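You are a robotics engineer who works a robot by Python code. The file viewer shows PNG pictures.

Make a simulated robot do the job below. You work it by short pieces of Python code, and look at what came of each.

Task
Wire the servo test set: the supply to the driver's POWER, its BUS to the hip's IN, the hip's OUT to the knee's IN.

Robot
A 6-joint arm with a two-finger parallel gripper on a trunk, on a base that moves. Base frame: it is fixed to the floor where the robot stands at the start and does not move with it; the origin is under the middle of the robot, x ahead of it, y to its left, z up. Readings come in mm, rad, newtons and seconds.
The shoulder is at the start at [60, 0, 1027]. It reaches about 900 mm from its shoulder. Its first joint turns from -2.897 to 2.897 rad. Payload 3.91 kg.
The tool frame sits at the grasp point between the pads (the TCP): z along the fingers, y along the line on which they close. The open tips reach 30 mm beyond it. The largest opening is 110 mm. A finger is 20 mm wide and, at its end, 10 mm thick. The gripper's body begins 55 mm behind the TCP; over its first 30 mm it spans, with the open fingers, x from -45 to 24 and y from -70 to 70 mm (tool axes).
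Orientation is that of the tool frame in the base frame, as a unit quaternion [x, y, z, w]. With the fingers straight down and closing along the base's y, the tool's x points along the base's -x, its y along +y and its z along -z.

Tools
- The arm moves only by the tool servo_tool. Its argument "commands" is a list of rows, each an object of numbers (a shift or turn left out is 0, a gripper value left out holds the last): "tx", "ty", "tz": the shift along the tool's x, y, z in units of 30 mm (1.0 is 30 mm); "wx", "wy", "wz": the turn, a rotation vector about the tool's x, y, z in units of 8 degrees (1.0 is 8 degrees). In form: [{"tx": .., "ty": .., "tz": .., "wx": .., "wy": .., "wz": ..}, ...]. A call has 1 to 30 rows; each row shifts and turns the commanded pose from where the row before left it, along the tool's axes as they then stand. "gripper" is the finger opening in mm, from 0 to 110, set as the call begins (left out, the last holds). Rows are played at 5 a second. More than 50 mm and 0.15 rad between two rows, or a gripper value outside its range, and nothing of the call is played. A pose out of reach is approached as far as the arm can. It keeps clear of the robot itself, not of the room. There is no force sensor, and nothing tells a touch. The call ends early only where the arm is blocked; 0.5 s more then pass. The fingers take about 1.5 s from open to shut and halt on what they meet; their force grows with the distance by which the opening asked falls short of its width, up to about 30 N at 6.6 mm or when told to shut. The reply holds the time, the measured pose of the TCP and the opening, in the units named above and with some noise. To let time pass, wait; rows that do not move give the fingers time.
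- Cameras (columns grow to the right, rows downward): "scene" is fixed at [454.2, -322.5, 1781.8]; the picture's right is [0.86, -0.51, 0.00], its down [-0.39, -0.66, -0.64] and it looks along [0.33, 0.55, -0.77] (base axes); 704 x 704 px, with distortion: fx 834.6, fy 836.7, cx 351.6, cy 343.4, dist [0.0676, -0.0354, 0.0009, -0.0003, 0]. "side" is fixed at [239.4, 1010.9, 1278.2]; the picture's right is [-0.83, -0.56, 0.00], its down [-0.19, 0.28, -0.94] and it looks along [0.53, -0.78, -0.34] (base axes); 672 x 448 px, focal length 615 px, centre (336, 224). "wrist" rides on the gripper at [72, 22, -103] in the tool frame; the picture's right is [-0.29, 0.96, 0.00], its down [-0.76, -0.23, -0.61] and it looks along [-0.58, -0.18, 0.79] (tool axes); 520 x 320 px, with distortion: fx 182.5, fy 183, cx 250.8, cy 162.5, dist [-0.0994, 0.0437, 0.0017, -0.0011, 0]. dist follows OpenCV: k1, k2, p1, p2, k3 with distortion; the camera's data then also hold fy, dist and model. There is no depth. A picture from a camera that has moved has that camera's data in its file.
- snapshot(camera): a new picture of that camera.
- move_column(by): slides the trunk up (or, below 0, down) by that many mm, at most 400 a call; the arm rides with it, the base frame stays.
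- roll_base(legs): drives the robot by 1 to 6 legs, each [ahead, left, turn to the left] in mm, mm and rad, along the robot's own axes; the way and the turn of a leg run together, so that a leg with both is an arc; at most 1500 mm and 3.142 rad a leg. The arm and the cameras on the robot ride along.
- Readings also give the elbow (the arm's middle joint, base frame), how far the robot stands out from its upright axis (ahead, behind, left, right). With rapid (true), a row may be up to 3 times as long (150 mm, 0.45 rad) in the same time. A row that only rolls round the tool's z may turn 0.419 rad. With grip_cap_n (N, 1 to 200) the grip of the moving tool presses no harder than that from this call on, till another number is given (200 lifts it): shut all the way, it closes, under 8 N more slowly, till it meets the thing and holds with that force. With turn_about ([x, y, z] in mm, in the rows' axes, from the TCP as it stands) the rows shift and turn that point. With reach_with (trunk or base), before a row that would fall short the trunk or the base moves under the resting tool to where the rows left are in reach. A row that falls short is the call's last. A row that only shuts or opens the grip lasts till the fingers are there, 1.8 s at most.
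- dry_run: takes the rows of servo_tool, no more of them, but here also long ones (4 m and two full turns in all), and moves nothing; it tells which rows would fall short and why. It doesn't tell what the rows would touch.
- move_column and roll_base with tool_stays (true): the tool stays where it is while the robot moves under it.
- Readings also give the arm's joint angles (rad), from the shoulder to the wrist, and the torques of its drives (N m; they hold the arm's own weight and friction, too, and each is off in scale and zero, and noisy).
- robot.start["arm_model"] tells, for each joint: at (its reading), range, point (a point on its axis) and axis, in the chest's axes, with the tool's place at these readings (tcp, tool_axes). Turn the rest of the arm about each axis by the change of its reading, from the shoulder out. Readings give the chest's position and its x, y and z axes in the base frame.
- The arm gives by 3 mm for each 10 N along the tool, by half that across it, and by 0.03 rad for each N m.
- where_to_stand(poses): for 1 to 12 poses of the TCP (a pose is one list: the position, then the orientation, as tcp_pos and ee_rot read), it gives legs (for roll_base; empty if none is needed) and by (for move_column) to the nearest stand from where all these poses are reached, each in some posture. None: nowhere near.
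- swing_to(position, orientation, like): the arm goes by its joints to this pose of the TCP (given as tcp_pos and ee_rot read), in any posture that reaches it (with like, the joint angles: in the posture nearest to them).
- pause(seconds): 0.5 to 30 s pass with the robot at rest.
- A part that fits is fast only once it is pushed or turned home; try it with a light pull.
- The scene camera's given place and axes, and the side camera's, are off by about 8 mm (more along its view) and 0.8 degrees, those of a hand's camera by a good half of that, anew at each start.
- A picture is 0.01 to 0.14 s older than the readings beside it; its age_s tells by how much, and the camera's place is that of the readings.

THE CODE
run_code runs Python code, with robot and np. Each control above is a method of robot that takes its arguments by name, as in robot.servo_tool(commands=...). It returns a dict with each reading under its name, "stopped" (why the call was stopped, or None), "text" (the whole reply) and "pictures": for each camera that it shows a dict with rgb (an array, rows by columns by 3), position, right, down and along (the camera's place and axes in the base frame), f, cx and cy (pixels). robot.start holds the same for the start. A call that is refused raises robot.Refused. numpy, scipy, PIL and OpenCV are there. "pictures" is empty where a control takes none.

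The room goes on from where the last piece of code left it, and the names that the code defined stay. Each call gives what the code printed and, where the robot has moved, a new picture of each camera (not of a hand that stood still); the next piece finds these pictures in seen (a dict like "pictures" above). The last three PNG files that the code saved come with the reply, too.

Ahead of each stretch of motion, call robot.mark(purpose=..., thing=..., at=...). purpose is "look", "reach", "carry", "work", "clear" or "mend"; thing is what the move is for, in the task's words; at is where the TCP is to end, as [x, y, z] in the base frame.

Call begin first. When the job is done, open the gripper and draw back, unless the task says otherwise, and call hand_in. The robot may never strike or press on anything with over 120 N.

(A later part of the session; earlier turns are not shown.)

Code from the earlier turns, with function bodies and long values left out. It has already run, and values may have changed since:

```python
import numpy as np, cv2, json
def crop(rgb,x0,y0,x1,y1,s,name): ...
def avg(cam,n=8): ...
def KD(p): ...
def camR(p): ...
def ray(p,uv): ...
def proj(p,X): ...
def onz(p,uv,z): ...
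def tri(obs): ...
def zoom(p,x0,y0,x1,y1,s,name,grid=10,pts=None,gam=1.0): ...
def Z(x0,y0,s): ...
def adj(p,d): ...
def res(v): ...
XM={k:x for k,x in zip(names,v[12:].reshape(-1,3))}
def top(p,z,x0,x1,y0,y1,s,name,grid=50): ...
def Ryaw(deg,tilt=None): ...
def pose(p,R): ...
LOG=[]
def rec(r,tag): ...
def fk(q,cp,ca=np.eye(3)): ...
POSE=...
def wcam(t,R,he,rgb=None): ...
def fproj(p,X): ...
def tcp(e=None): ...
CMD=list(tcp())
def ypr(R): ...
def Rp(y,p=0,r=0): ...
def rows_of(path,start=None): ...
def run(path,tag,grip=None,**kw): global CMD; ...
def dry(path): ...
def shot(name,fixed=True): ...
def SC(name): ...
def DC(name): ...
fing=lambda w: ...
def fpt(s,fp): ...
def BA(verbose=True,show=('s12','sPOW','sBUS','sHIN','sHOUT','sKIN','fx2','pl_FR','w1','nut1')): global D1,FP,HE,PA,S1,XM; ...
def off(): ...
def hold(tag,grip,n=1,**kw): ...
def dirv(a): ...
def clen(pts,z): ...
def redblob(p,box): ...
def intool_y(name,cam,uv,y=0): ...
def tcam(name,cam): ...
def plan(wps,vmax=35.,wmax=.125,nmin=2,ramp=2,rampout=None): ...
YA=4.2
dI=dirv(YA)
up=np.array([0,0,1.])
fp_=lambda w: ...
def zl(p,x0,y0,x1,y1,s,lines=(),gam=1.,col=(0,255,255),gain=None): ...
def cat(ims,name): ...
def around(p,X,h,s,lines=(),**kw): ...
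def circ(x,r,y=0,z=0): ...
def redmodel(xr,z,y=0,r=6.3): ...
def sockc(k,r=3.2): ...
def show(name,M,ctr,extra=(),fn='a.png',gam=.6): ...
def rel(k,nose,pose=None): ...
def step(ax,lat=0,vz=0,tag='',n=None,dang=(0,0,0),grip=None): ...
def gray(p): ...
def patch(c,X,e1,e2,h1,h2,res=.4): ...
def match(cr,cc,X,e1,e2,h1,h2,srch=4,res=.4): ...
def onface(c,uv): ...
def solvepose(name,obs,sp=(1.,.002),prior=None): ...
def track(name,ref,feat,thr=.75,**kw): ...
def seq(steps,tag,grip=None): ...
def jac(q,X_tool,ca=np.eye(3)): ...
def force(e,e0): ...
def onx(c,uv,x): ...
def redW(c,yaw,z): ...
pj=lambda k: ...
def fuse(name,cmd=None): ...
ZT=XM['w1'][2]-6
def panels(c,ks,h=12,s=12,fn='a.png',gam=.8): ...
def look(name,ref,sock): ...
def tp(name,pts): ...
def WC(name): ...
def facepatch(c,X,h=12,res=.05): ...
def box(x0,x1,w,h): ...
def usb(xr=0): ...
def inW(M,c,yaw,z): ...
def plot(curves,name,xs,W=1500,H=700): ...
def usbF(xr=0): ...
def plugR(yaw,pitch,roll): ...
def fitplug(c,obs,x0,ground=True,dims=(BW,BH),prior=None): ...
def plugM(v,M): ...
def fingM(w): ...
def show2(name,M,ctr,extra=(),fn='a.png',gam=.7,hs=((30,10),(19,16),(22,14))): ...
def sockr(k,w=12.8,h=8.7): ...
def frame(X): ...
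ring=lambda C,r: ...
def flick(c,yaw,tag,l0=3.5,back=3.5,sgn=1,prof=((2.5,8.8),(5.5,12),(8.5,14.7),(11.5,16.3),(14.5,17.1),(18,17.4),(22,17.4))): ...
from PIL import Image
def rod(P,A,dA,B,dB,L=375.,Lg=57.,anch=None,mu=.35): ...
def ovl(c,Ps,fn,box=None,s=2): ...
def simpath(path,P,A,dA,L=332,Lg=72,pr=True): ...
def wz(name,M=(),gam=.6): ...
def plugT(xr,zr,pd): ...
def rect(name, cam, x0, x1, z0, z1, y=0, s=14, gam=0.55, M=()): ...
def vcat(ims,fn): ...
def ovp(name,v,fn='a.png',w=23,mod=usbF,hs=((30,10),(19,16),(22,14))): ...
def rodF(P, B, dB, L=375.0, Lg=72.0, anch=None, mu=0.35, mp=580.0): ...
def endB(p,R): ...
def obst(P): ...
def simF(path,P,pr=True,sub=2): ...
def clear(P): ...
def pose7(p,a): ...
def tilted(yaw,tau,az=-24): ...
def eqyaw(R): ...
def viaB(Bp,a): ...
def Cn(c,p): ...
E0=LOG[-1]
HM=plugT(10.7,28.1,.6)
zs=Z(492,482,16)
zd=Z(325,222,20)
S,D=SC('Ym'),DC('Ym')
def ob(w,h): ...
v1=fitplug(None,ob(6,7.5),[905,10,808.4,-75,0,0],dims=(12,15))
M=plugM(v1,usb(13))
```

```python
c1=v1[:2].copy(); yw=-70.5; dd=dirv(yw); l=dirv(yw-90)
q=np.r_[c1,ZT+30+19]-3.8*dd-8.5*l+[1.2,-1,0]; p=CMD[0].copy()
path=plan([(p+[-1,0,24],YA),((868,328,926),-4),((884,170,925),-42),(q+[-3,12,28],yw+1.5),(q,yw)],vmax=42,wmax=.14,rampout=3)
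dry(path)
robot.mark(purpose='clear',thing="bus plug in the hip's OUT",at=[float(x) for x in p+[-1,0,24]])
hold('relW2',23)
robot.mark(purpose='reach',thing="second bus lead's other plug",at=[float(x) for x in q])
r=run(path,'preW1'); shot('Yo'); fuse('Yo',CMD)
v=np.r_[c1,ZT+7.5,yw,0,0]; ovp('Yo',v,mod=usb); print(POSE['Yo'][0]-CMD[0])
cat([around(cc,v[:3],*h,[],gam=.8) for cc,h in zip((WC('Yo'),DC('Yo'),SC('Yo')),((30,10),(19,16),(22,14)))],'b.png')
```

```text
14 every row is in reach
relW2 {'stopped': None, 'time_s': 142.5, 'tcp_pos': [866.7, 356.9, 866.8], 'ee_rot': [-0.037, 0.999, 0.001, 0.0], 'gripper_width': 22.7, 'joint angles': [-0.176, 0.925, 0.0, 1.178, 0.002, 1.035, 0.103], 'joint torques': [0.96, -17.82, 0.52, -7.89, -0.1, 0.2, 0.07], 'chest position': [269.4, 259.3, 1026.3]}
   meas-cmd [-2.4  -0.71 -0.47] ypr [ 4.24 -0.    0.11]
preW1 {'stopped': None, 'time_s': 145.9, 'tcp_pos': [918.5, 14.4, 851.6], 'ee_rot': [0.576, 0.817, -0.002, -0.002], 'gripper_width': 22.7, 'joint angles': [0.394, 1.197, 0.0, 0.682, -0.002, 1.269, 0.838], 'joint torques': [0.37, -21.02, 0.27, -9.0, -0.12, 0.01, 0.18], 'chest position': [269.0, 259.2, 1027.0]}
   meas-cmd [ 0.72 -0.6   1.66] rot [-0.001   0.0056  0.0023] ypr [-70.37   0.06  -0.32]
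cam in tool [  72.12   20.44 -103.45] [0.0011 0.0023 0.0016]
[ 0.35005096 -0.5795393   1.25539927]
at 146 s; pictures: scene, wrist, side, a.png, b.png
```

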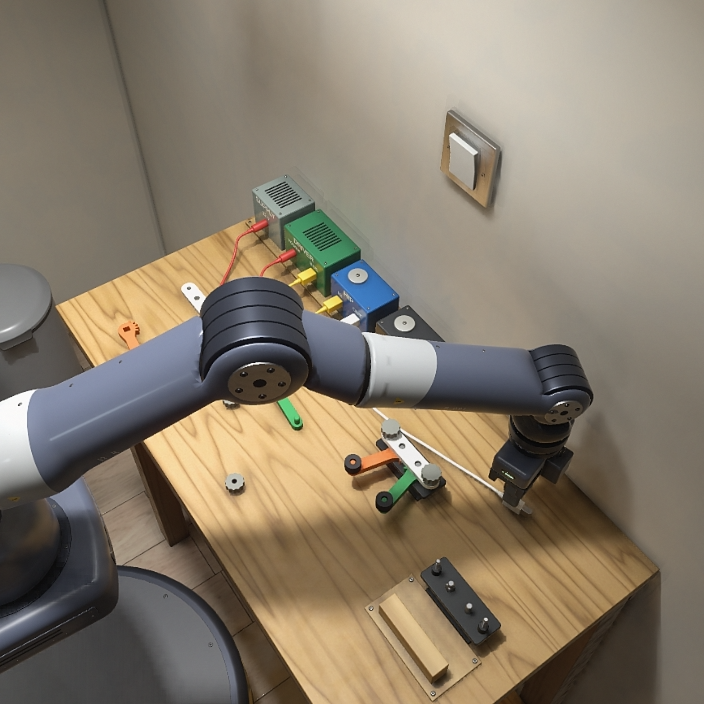

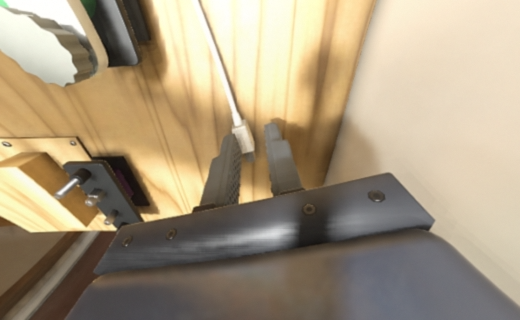

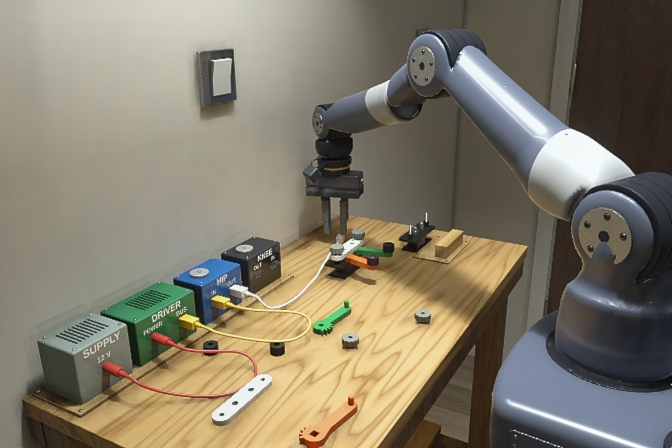

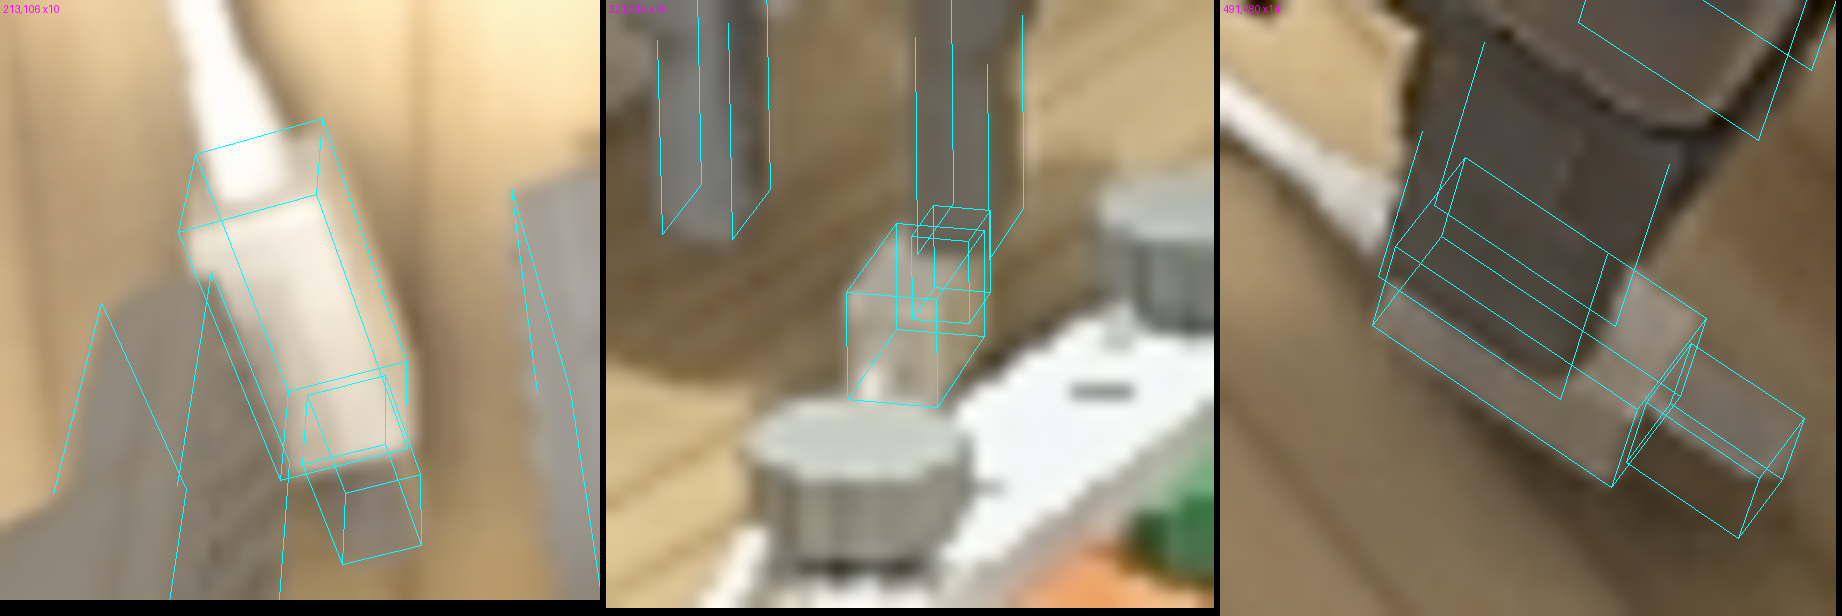

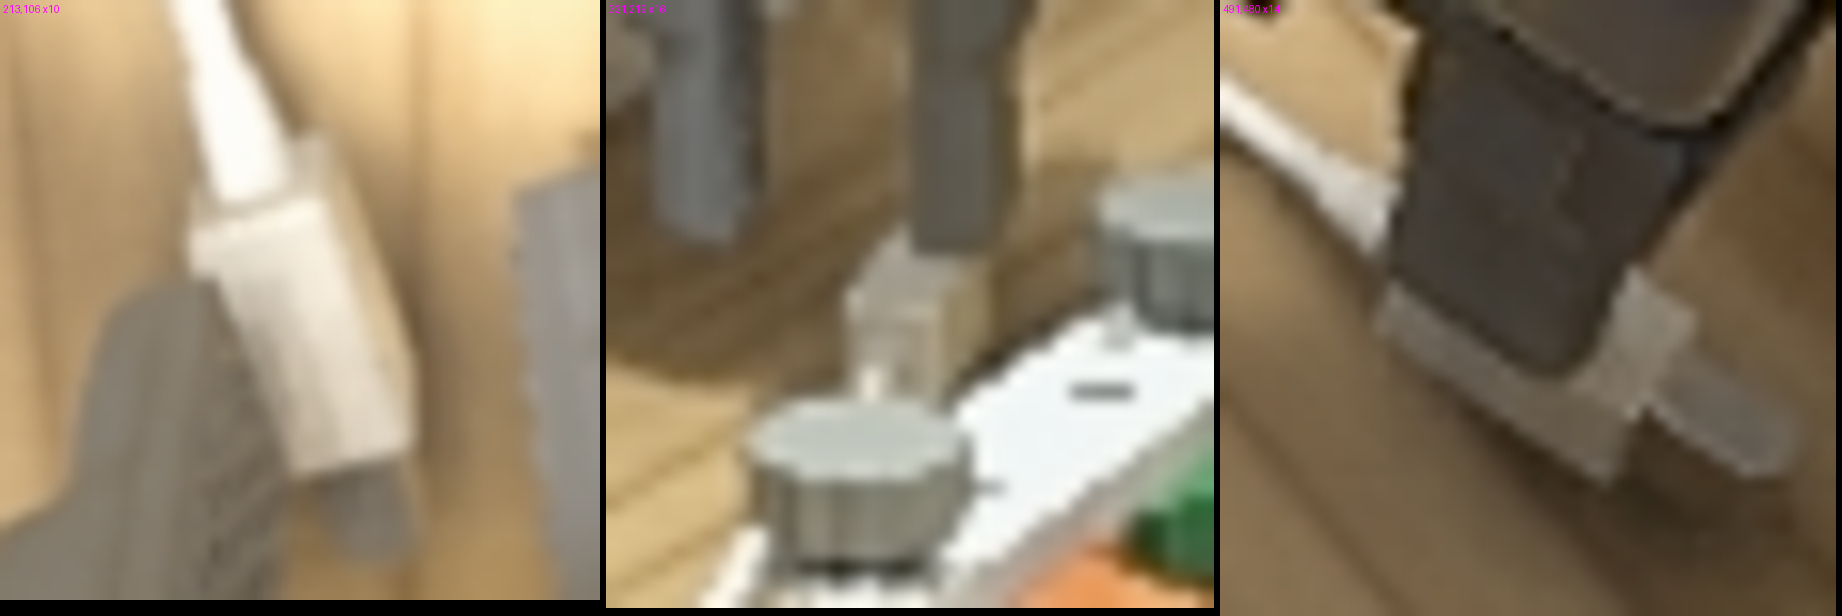

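```python
b=np.r_[CMD[0][:2],ZT+30]-1.3*dd; R=CMD[1]; E0=LOG[-1]
prof=[(-.5,16.2),(-.5,12.6),(2.1,12.6),(5.1,12.4),(8.1,11.3),(10.6,9.4),(12.4,6.8)]
pth=[b+a*l+h*up for a,h in prof]
robot.mark(purpose='work',thing="second bus lead's other plug: roll it flat",at=[float(x) for x in pth[-1]])
r=run([(p,R) for p in pth],'rollW1'); shot('Yp'); fuse('Yp',CMD); print(force(LOG[-1],E0))
cc=np.r_[c1,ZT+6]+8*l
cat([around(c_,cc,*h,[],gam=.8) for c_,h in zip((WC('Yp'),DC('Yp'),SC('Yp')),((30,10),(19,16),(22,14)))],'a.png')
```

```text
rollW1 {'stopped': None, 'time_s': 147.6, 'tcp_pos': [904.1, 12.1, 836.5], 'ee_rot': [0.576, 0.817, -0.002, -0.002], 'gripper_width': 22.7, 'joint angles': [0.407, 1.182, 0.0, 0.756, -0.003, 1.21, 0.826], 'joint torques': [1.16, -21.38, 0.19, -8.55, 0.02, 0.07, 0.05], 'chest position': [269.0, 259.2, 1026.9]}
   meas-cmd [-1.55  0.01 -1.24] rot [-0.001   0.0056  0.0023] ypr [-70.37   0.06  -0.32]
cam in tool [  71.13   21.14 -105.05] [0.0016 0.0003 0.0025]
[-0.5 -0.2  0.1]
at 148 s; pictures: scene, wrist, side, a.png
```

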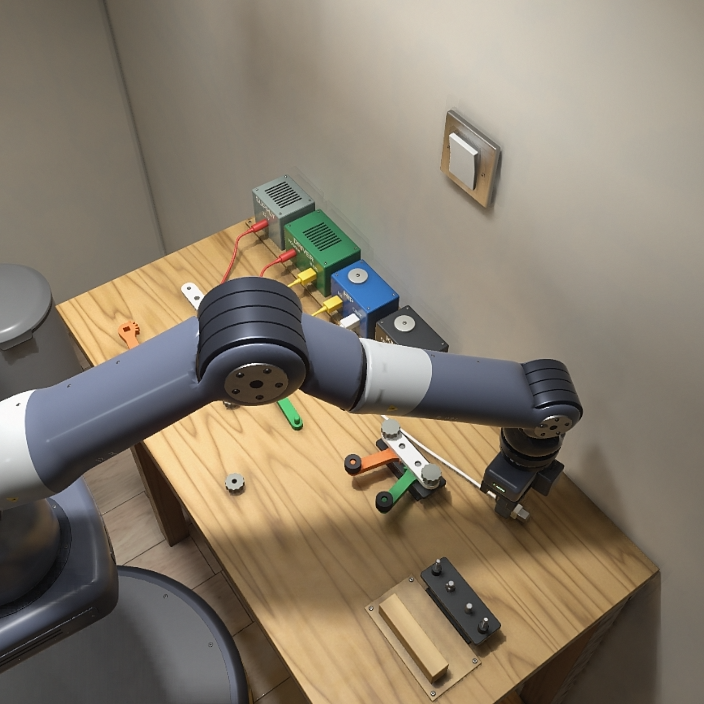

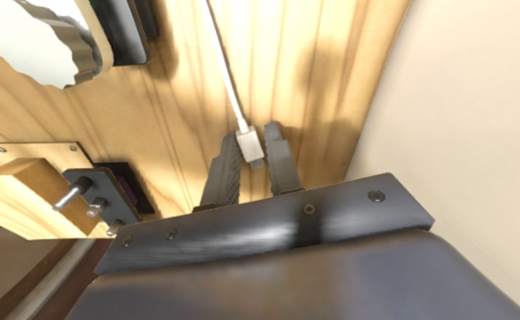

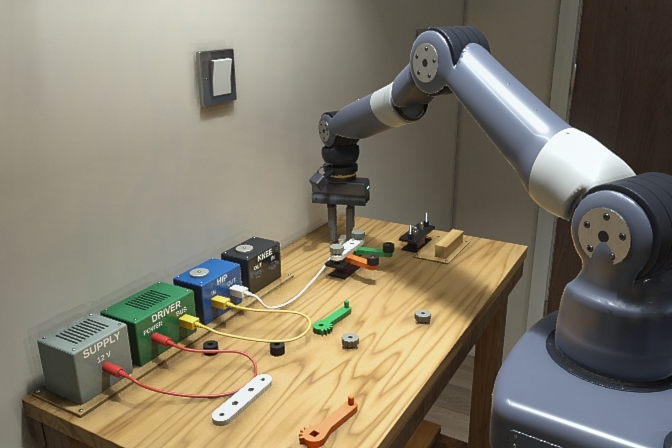

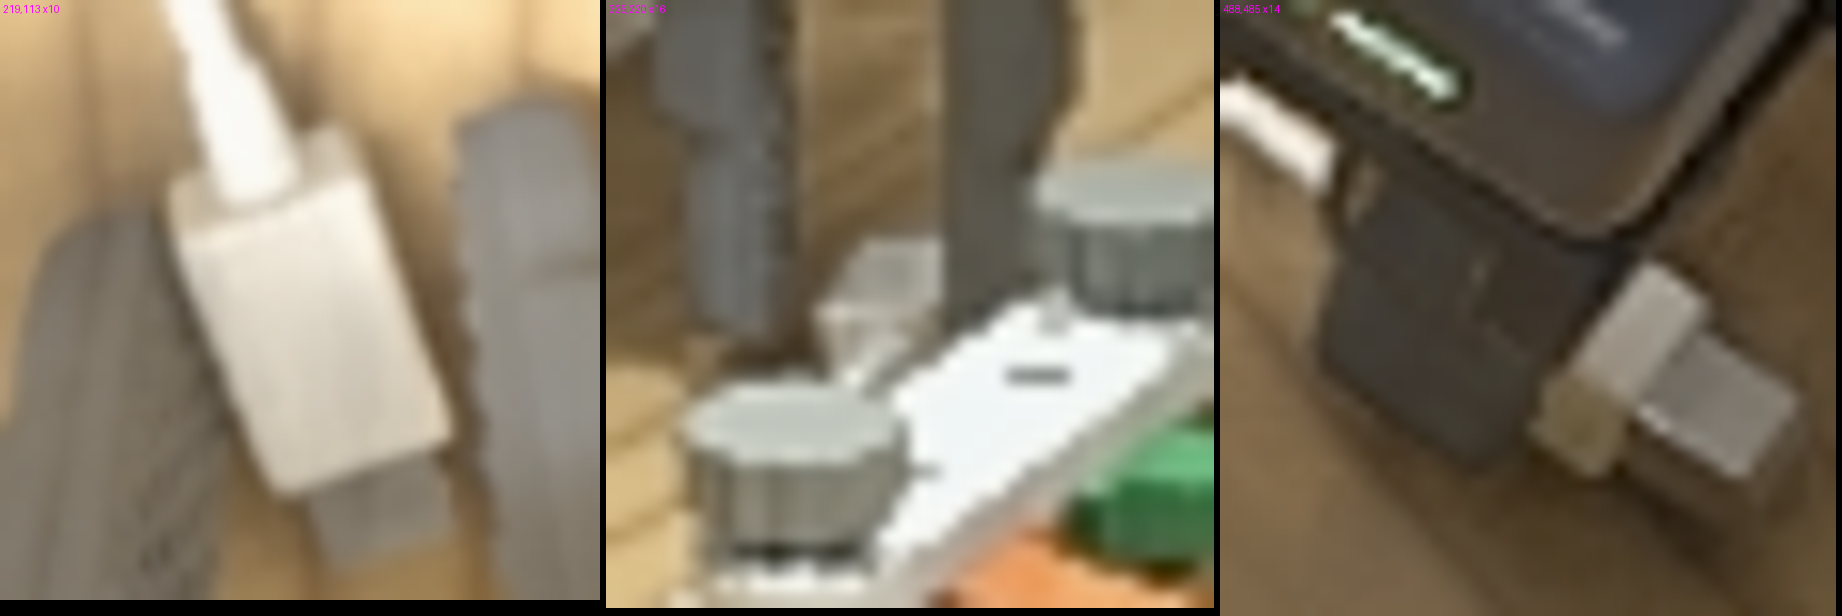

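```python
zw=Z(219,113,10); zs=Z(488,485,14); W,D,S=WC('Yp'),DC('Yp'),SC('Yp')
obs=[(W,[-13,-7.5,6],zw(182,248)),(W,[-13,7.5,6],zw(365,177)),(W,[13,7.5,6],zw(452,436)),(W,[13,-7.5,6],zw(280,495)),(W,[-13,-7.5,-6],zw(168,188)),(W,[-13,7.5,-6],zw(338,123)),(S,[13,7.5,6],zs(1706-1220,300)),(S,[13,-7.5,6],zs(1625-1220,405)),(S,[13,-7.5,-6],zs(1605-1220,478))]
v=fitplug(None,obs,[902,8,808,-70,0,-13],dims=(15,12)); ovp('Yp',v); t,R=POSE['Yp']; print(R.inv().apply(v[:3]-t), t-CMD[0])
```

```text
[902.82   7.04 808.18 -70.2    0.42 -10.37] res [-0.5 -0.5 -0.2  0.4 -0.3  1.3  1.1  1.5 -0.8 -2.1 -0.3 -1.6  1.5  0.6  1.7 -0.4 -0.7  0.3 -0.   0.2]
[-3.72889212 -3.28355365 29.43370066] [-0.83481344 -0.40369189 -0.14460073]
at 148 s; pictures: a.png
```

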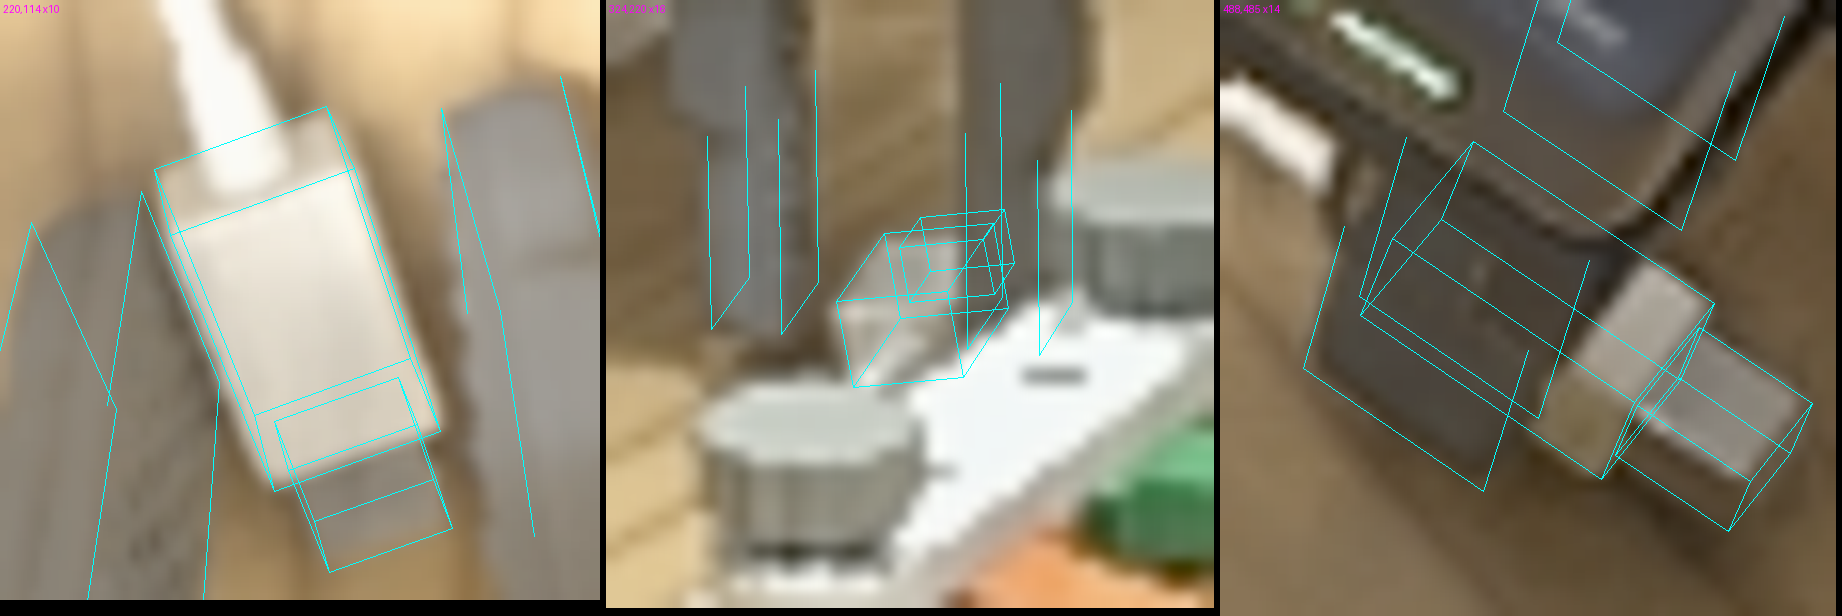

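```python
b=np.r_[CMD[0][:2],ZT+30]; R=CMD[1]
robot.mark(purpose='reach',thing="second bus lead's other plug",at=[float(x) for x in b+3.6*l+1.4*up])
run([(b+a*l+h*up,R) for a,h in[(2.2,6.2),(3.6,5.6)]],'centreW1')
run([(b+3.6*l+h*up,R) for h in(4.5,2.8,1.4)],'settleW1',grip=15.0)
hold('gripW1',0); shot('Yq'); fuse('Yq',CMD)
HM=plugT(9.3,27,0); show2('Yq',HM,[-8,0,26]); cat([wz('Xo'),wz('Ye'),wz('Yq')],'b.png')
```

```text
centreW1 {'stopped': None, 'time_s': 148.3, 'tcp_pos': [900.7, 11.4, 835.6], 'ee_rot': [0.576, 0.817, -0.002, -0.002], 'gripper_width': 22.7, 'joint angles': [0.41, 1.175, 0.0, 0.773, -0.002, 1.197, 0.824], 'joint torques': [1.05, -21.27, 0.32, -8.94, -0.03, 0.09, 0.09], 'chest position': [268.9, 259.2, 1027.0]}
   meas-cmd [-1.56  0.52 -0.94] rot [-0.001   0.0056  0.0023] ypr [-70.37   0.06  -0.32]
settleW1 {'stopped': None, 'time_s': 149.1, 'tcp_pos': [902.2, 11.7, 834.1], 'ee_rot': [0.577, 0.817, -0.002, 0.003], 'gripper_width': 15.7, 'joint angles': [0.408, 1.175, 0.0, 0.784, -0.003, 1.18, 0.826], 'joint torques': [-0.13, -18.72, 0.32, -7.92, -0.04, -0.12, 0.12], 'chest position': [268.7, 259.2, 1027.1]}
   meas-cmd [-0.06  0.82  1.76] rot [-0.0067 -0.0026  0.0007] ypr [-70.46  -0.41   0.01]
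gripW1 {'stopped': None, 'time_s': 149.7, 'tcp_pos': [902.6, 11.7, 834.0], 'ee_rot': [0.577, 0.817, -0.002, 0.002], 'gripper_width': 15.2, 'joint angles': [0.408, 1.175, 0.0, 0.782, -0.005, 1.18, 0.827], 'joint torques': [-0.36, -18.86, 0.47, -7.19, 0.05, 0.11, 0.13], 'chest position': [268.7, 259.2, 1027.1]}
   meas-cmd [0.34 0.82 1.66] ypr [-70.46  -0.32  -0.05]
cam in tool [  71.56   19.66 -104.82] [ 0.0019 -0.0004 -0.    ]
at 150 s; pictures: scene, wrist, side, a.png, b.png
```

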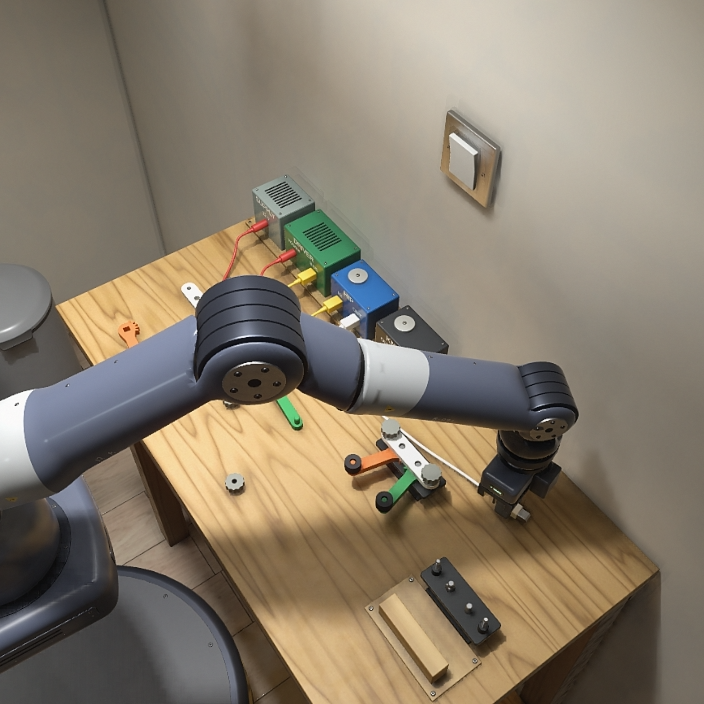

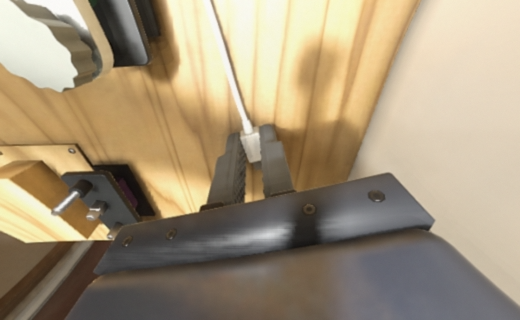

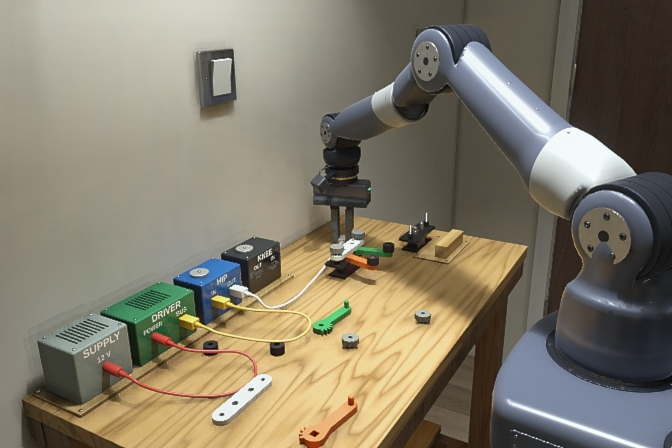

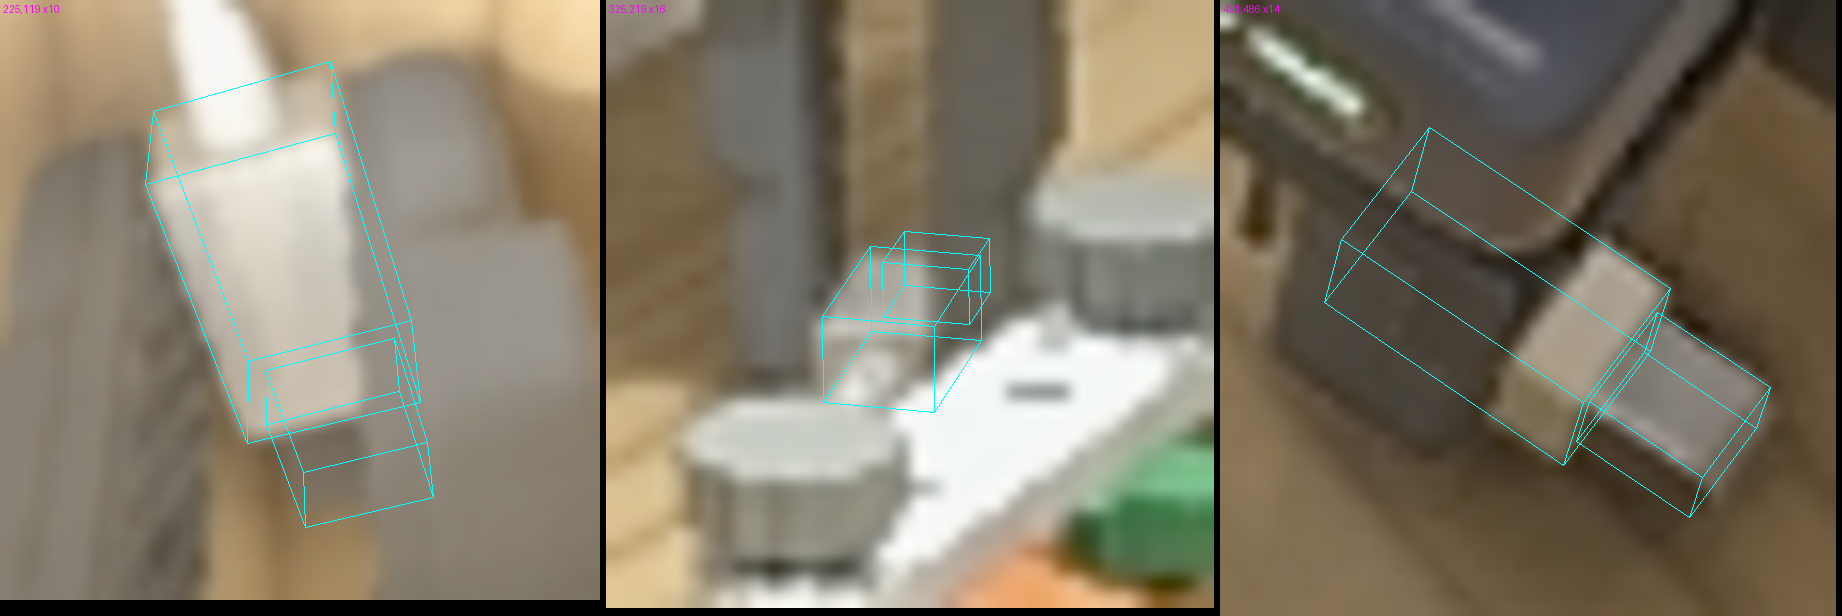

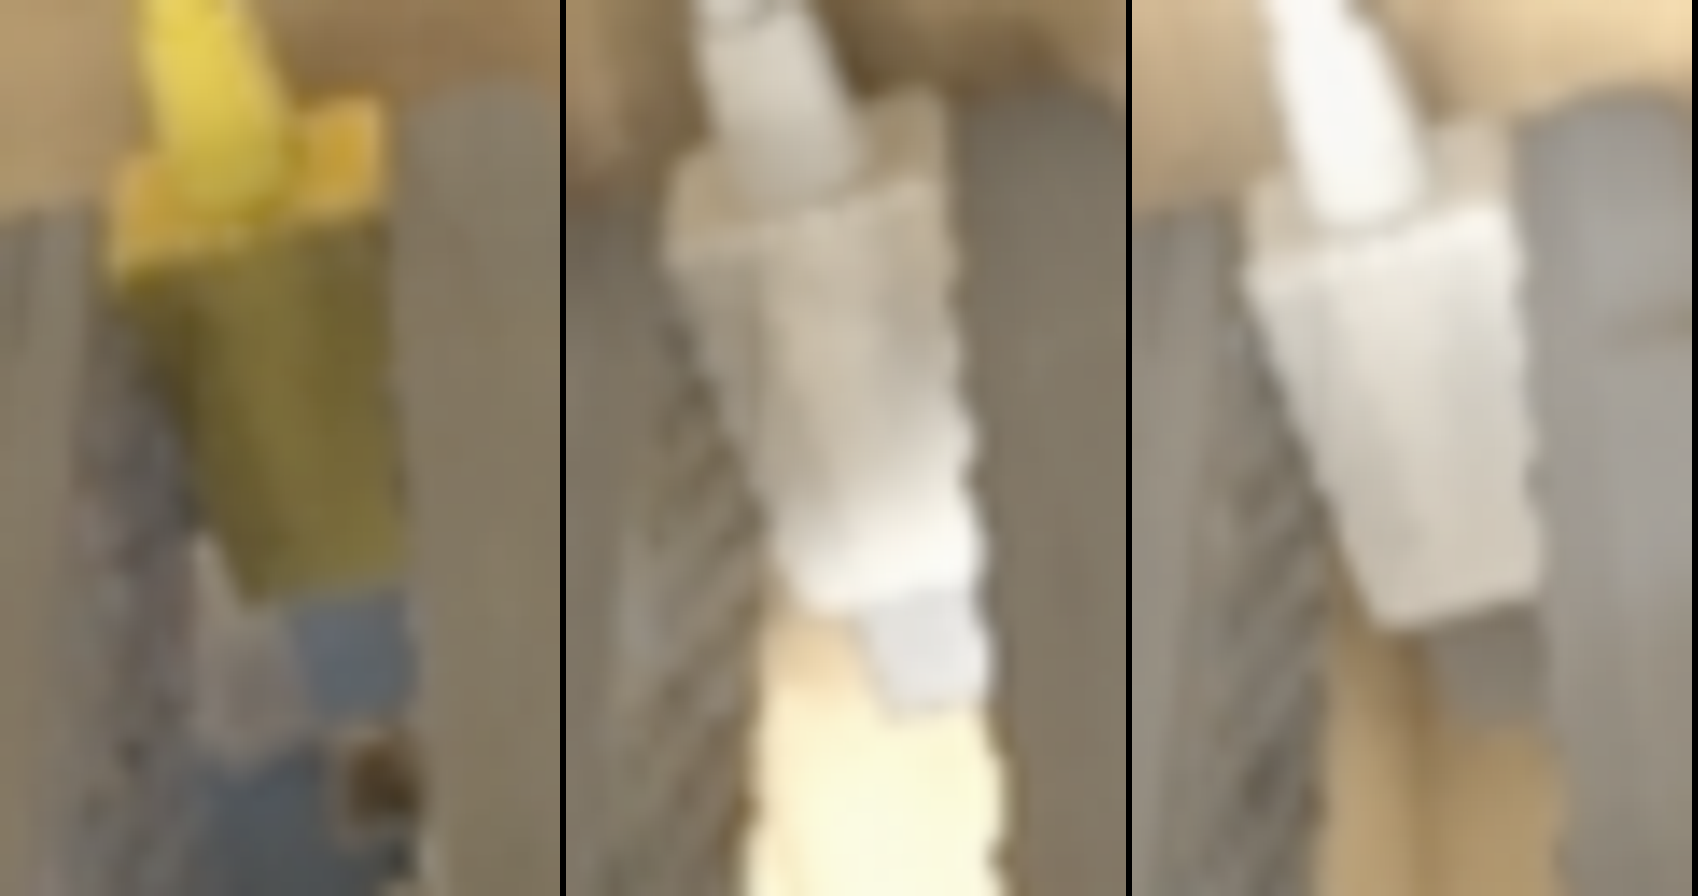

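```python
NOSE=np.array([-28.2,0,27.7]); HM=plugT(9.8,27.5,.3)
A2=XM['sHOUT']-27*dI; B,dB=endB(*CMD); P=np.linspace(A2,B,29); P[:,0]-=45*np.sin(np.linspace(0,np.pi,29))**1; P[:,2]=np.maximum(P[:,2]-20,803)
P0w=rod(P,A2,-dI,B,dB,378,72); print(P0w[::2].round(0).tolist())
cat([zl(SC('Yn'),310,300,550,540,4,[P0w]),zl(DC('Yq'),230,220,370,320,6,[P0w])],'a.png')
preK=XM['sKIN']-8*dI-Rp(YA).apply(NOSE); print(preK)
LOOSE={'grnH':(731,330,809,16),'grnM':(731,298,809,8),'grnM2':(731,282,809,8),'grnP':(731,265,818,5),'nut1':(668,347,814,11)}
def simpath(path,P,A,dA,L=378,Lg=72,pr=True):
    out=[]
    for p,R in path:
        B,dB=endB(p,R); Pn=P+np.linspace(0,1,len(P))[:,None]**2*(B-P[-1]); Pn=rod(Pn,A,dA,B,dB,L,Lg,anch=P); P=Pn; out.append(P)
        if pr: print(p.round(0),round(ypr(R)[0]),'low',P[P[:,2].argmin()].round(0),'xmin',P[P[:,0].argmin()].round(0),'span',np.linalg.norm(B-A).round(0),obst(P),{k:float(v) for k,v in clear(P).items()})
    return out
path=plan([((901,15,865),-70),((884,85,980),-62),((845,190,1045),-30),((815,236,985),-2),((835,243,895),4),(preK,YA)],vmax=40,wmax=.135,rampout=3); print(len(path))
out=simpath(path,P0w,A2,-dI); ovl(DC('Yq'),out[::3]+[out[-1]],'b.png',(150,100,450,400),3)
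```

```text
[[858.0, 359.0, 839.0], [835.0, 349.0, 834.0], [820.0, 328.0, 824.0], [815.0, 303.0, 815.0], [815.0, 277.0, 808.0], [819.0, 251.0, 804.0], [825.0, 225.0, 803.0], [833.0, 199.0, 803.0], [842.0, 173.0, 803.0], [851.0, 147.0, 803.0], [861.0, 122.0, 803.0], [870.0, 97.0, 803.0], [880.0, 71.0, 803.0], [890.0, 46.0, 804.0], [899.0, 20.0, 805.0]]
[857.3483109  244.6663167  867.02376181]
18
[902.  12. 846.] -70 low [829. 212. 803.] xmin [814. 291. 811.] span 341.0 {'model': 4, 'knobN': 12} {}
[901.  17. 872.] -70 low [829. 211. 803.] xmin [814. 291. 811.] span 335.0 {'model': 4, 'knobN': 12} {}
[897.  31. 908.] -68 low [824. 226. 802.] xmin [813. 292. 810.] span 323.0 {'model': 3, 'knobN': 12} {}
[892.  52. 942.] -66 low [818. 241. 803.] xmin [810. 294. 809.] span 308.0 {'model': 2, 'knobN': 10} {}
[886.  77. 972.] -63 low [810. 257. 803.] xmin [807. 284. 804.] span 293.0 {'model': -1, 'knobN': 6} {}
[878. 106. 998.] -58 low [801. 274. 804.] xmin [801. 274. 804.] span 278.0 {'knobN': 9} {}
[ 868.  134. 1020.] -50 low [790. 292. 810.] xmin [787. 266. 813.] span 266.0 {} {}
[ 859.  158. 1034.] -42 low [783. 297. 814.] xmin [776. 259. 826.] span 256.0 {} {}
[ 850.  179. 1043.] -35 low [784. 313. 817.] xmin [766. 255. 840.] span 249.0 {} {}
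[ 842.  196. 1044.] -27 low [781. 317. 816.] xmin [755. 253. 850.] span 239.0 {} {}
[ 832.  210. 1035.] -19 low [771. 311. 811.] xmin [746. 252. 853.] span 226.0 {} {}
[ 823.  222. 1020.] -12 low [762. 306. 803.] xmin [738. 250. 850.] span 209.0 {} {'grnP': 5.8}
[816. 234. 995.] -4 low [745. 308. 803.] xmin [720. 251. 845.] span 187.0 {} {'grnM': -2.0, 'grnM2': -2.0, 'grnP': 3.0}
[818. 239. 956.] 1 low [729. 309. 802.] xmin [707. 254. 824.] span 158.0 {} {'grnH': -2.0, 'grnM': -1.8}
[827. 242. 917.] 3 low [716. 309. 802.] xmin [700. 272. 806.] span 135.0 {} {'grnH': -2.0}
[838. 243. 889.] 4 low [706. 302. 802.] xmin [699. 276. 803.] span 122.0 {} {'grnH': -2.0}
[850. 244. 874.] 4 low [702. 291. 802.] xmin [701. 277. 802.] span 117.0 {} {'grnH': -2.0}
[857. 245. 867.] 4 low [703. 292. 802.] xmin [703. 278. 803.] span 116.0 {} {'grnH': -2.0}
at 150 s; pictures: a.png, b.png
```

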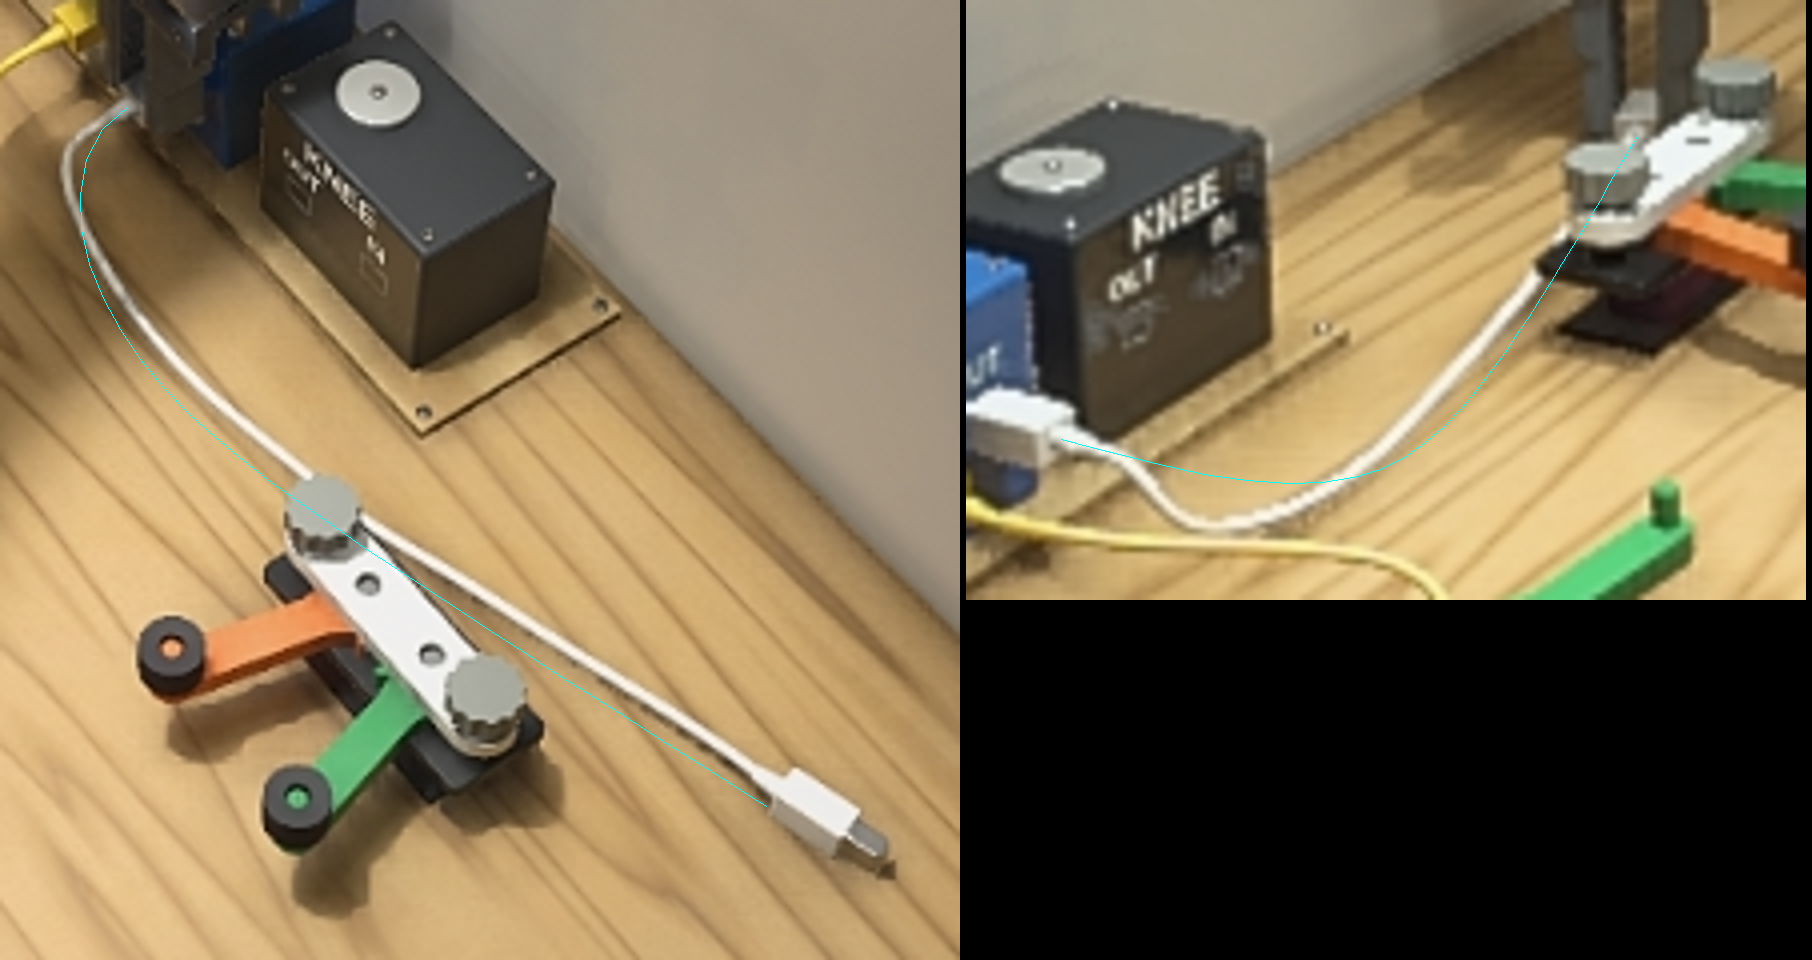

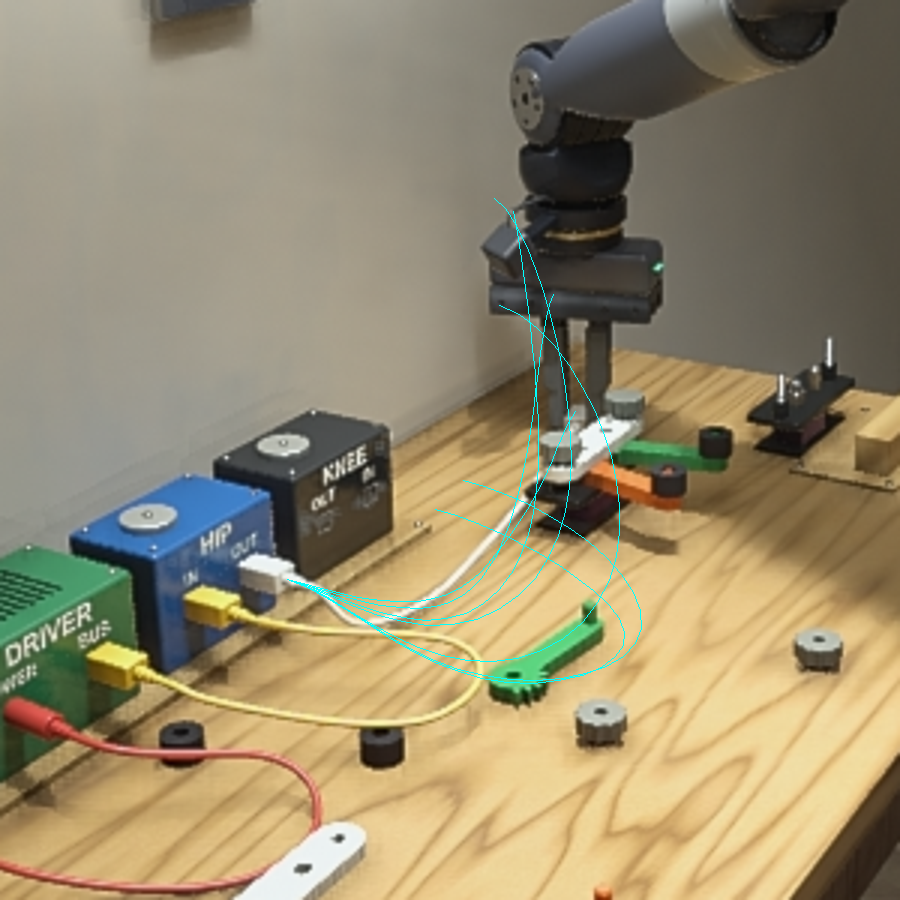

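```python
path=plan([((903,15,865),-70),((895,80,985),-64),((835,180,1062),-30),((765,240,1030),2),((775,243,950),4),((828,243,890),4),(preK,YA)],vmax=41,wmax=.135,rampout=3); print(len(path))
for Lg in(72,58):
    P=rod(P0w,A2,-dI,*endB(*CMD),378,Lg); out=simpath(path,P,A2,-dI,Lg=Lg); print()
ovl(DC('Yq'),out[::3]+[out[-1]],'b.png',(150,100,450,400),3)
```

```text
21
[903.  12. 845.] -70 low [829. 211. 803.] xmin [814. 290. 811.] span 341.0 {'model': 4, 'knobN': 12} {}
[903.  16. 871.] -70 low [829. 211. 803.] xmin [815. 290. 811.] span 336.0 {'model': 4, 'knobN': 12} {}
[902.  30. 908.] -69 low [822. 237. 803.] xmin [815. 290. 810.] span 325.0 {'model': 5, 'knobN': 13} {}
[900.  49. 943.] -67 low [819. 252. 803.] xmin [814. 292. 809.] span 313.0 {'model': 6, 'knobN': 14} {}
[896.  72. 975.] -65 low [813. 267. 806.] xmin [811. 294. 809.] span 301.0 {'model': 7, 'knobN': 14} {}
[ 890.   97. 1004.] -61 low [804. 283. 812.] xmin [804. 283. 812.] span 289.0 {'knobN': 12} {}
[ 877.  122. 1028.] -53 low [798. 300. 818.] xmin [795. 273. 819.] span 281.0 {} {}
[ 864.  142. 1045.] -46 low [792. 303. 822.] xmin [784. 253. 838.] span 275.0 {} {}
[ 851.  160. 1056.] -38 low [793. 319. 825.] xmin [772. 250. 854.] span 271.0 {} {}
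[ 837.  178. 1062.] -31 low [790. 322. 826.] xmin [760. 249. 868.] span 265.0 {} {}
[ 821.  194. 1061.] -24 low [788. 326. 825.] xmin [746. 244. 889.] span 257.0 {} {}
[ 804.  208. 1057.] -16 low [776. 320. 823.] xmin [732. 247. 896.] span 250.0 {} {}
[ 787.  222. 1051.] -9 low [774. 324. 821.] xmin [718. 249. 902.] span 243.0 {} {}
[ 770.  235. 1041.] -1 low [763. 319. 817.] xmin [705. 252. 904.] span 235.0 {} {}
[ 767.  242. 1008.] 3 low [753. 317. 803.] xmin [697. 252. 873.] span 211.0 {} {'grnM': -2.0, 'grnM2': 2.0}
[771. 243. 969.] 4 low [725. 316. 802.] xmin [683. 254. 847.] span 183.0 {} {'grnH': -2.0}
[784. 243. 932.] 4 low [711. 316. 802.] xmin [678. 264. 819.] span 158.0 {} {'grnH': -2.0}
[812. 243. 904.] 4 low [701. 308. 802.] xmin [687. 272. 807.] span 135.0 {} {'grnH': -2.0}
[834. 243. 885.] 4 low [696. 298. 802.] xmin [694. 285. 803.] span 123.0 {} {'grnH': -2.0}
[849. 244. 873.] 4 low [699. 299. 802.] xmin [699. 286. 803.] span 117.0 {} {'grnH': -2.0}
[857. 245. 867.] 4 low [702. 300. 802.] xmin [702. 300. 802.] span 116.0 {} {'grnH': -2.0}

[903.  12. 845.] -70 low [824. 238. 803.] xmin [816. 291. 808.] span 341.0 {'model': 6, 'knobN': 14} {}
[903.  16. 871.] -70 low [825. 237. 803.] xmin [817. 290. 808.] span 336.0 {'model': 6, 'knobN': 14} {}
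[902.  30. 908.] -69 low [825. 237. 803.] xmin [817. 290. 808.] span 325.0 {'model': 6, 'knobN': 14} {}
[900.  49. 943.] -67 low [822. 250. 803.] xmin [817. 290. 807.] span 313.0 {'model': 8} {}
[896.  72. 975.] -65 low [820. 264. 803.] xmin [817. 290. 806.] span 301.0 {'model': 10} {}
[ 890.   97. 1004.] -61 low [820. 265. 803.] xmin [817. 292. 805.] span 289.0 {'model': 13} {}
[ 877.  122. 1028.] -53 low [814. 280. 805.] xmin [813. 294. 806.] span 281.0 {} {}
[ 864.  142. 1045.] -46 low [806. 296. 810.] xmin [804. 270. 813.] span 275.0 {} {}
[ 851.  160. 1056.] -38 low [799. 299. 813.] xmin [794. 261. 823.] span 271.0 {} {}
[ 837.  178. 1062.] -31 low [794. 303. 814.] xmin [782. 246. 843.] span 265.0 {} {}
[ 821.  194. 1061.] -24 low [789. 308. 812.] xmin [767. 240. 864.] span 257.0 {} {}
[ 804.  208. 1057.] -16 low [785. 313. 810.] xmin [752. 238. 885.] span 250.0 {} {}
[ 787.  222. 1051.] -9 low [773. 308. 808.] xmin [736. 240. 905.] span 243.0 {} {}
[ 770.  235. 1041.] -1 low [771. 314. 803.] xmin [721. 245. 908.] span 235.0 {} {}
[ 767.  242. 1008.] 3 low [745. 306. 802.] xmin [703. 245. 868.] span 211.0 {} {'grnM': -2.0, 'grnM2': -2.0}
[771. 243. 969.] 4 low [734. 298. 802.] xmin [690. 235. 841.] span 183.0 {} {'grnM': -2.0, 'grnM2': -0.7}
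[784. 243. 932.] 4 low [714. 280. 802.] xmin [687. 227. 823.] span 158.0 {} {'grnM': -2.0, 'grnM2': 0.7}
[812. 243. 904.] 4 low [699. 260. 802.] xmin [696. 247. 803.] span 135.0 {} {'grnH': 2.4, 'grnM': -2.0, 'grnM2': 5.0}
[834. 243. 885.] 4 low [700. 249. 802.] xmin [700. 249. 802.] span 123.0 {} {'grnH': -2.0, 'grnM': -0.9}
[849. 244. 873.] 4 low [704. 252. 803.] xmin [702. 265. 803.] span 117.0 {} {'grnH': -2.0, 'grnM': 3.2}
[857. 245. 867.] 4 low [714. 242. 803.] xmin [704. 267. 803.] span 116.0 {} {'grnH': -2.0, 'grnM': 5.2}
at 150 s; pictures: b.png
```

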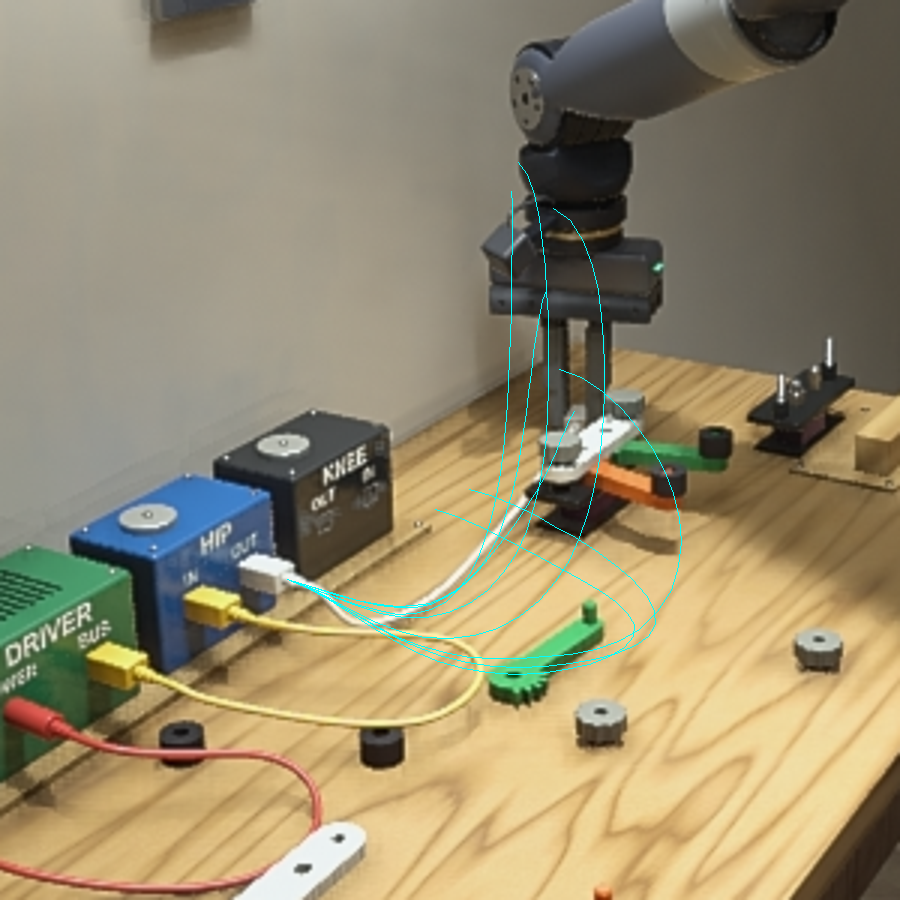

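```python
path=plan([((903,15,865),-70),((895,80,985),-64),((832,180,1062),-30),((755,240,1030),2),((765,243,950),4),((826,243,890),4),(preK,YA)],vmax=41,wmax=.135,rampout=3); print(len(path)); dry(path)
robot.mark(purpose='carry',thing="second bus lead's other plug to the knee's IN",at=[float(x) for x in preK])
r=run(path,'w1_carry'); shot('Yr'); fuse('Yr',CMD); E0=LOG[-1]
show2('Yr',HM,[-10,0,27],extra=[sockr('sKIN')])
cv=panels(WC('Yr'),['sKIN','sKOUT','pl_FR','blk1','hip_FL','hip_FR','hip_hub','hip_BL','kne_FL','drv_FR'],fn='b.png')
Image.fromarray(WC('Yr')['rgb']).resize((1560,960),Image.LANCZOS).save('c.png')
```

```text
21
21 every row is in reach
w1_carry {'stopped': None, 'time_s': 154.4, 'tcp_pos': [857.4, 244.7, 866.9], 'ee_rot': [-0.036, 0.999, -0.001, -0.001], 'gripper_width': 15.2, 'joint angles': [0.031, 0.885, 0.0, 1.257, -0.003, 1.0, -0.098], 'joint torques': [0.72, -17.77, 0.45, -7.44, -0.06, 0.09, 0.11], 'chest position': [269.0, 260.6, 1025.3]}
   meas-cmd [ 0.05  0.03 -0.12] rot [-0.0021  0.0019 -0.0013] ypr [ 4.13  0.12 -0.11]
cam in tool [  75.09   20.94 -104.39] [ 0.002  -0.0002 -0.0008]
at 154 s; pictures: scene, wrist, side, a.png, b.png, c.png
```

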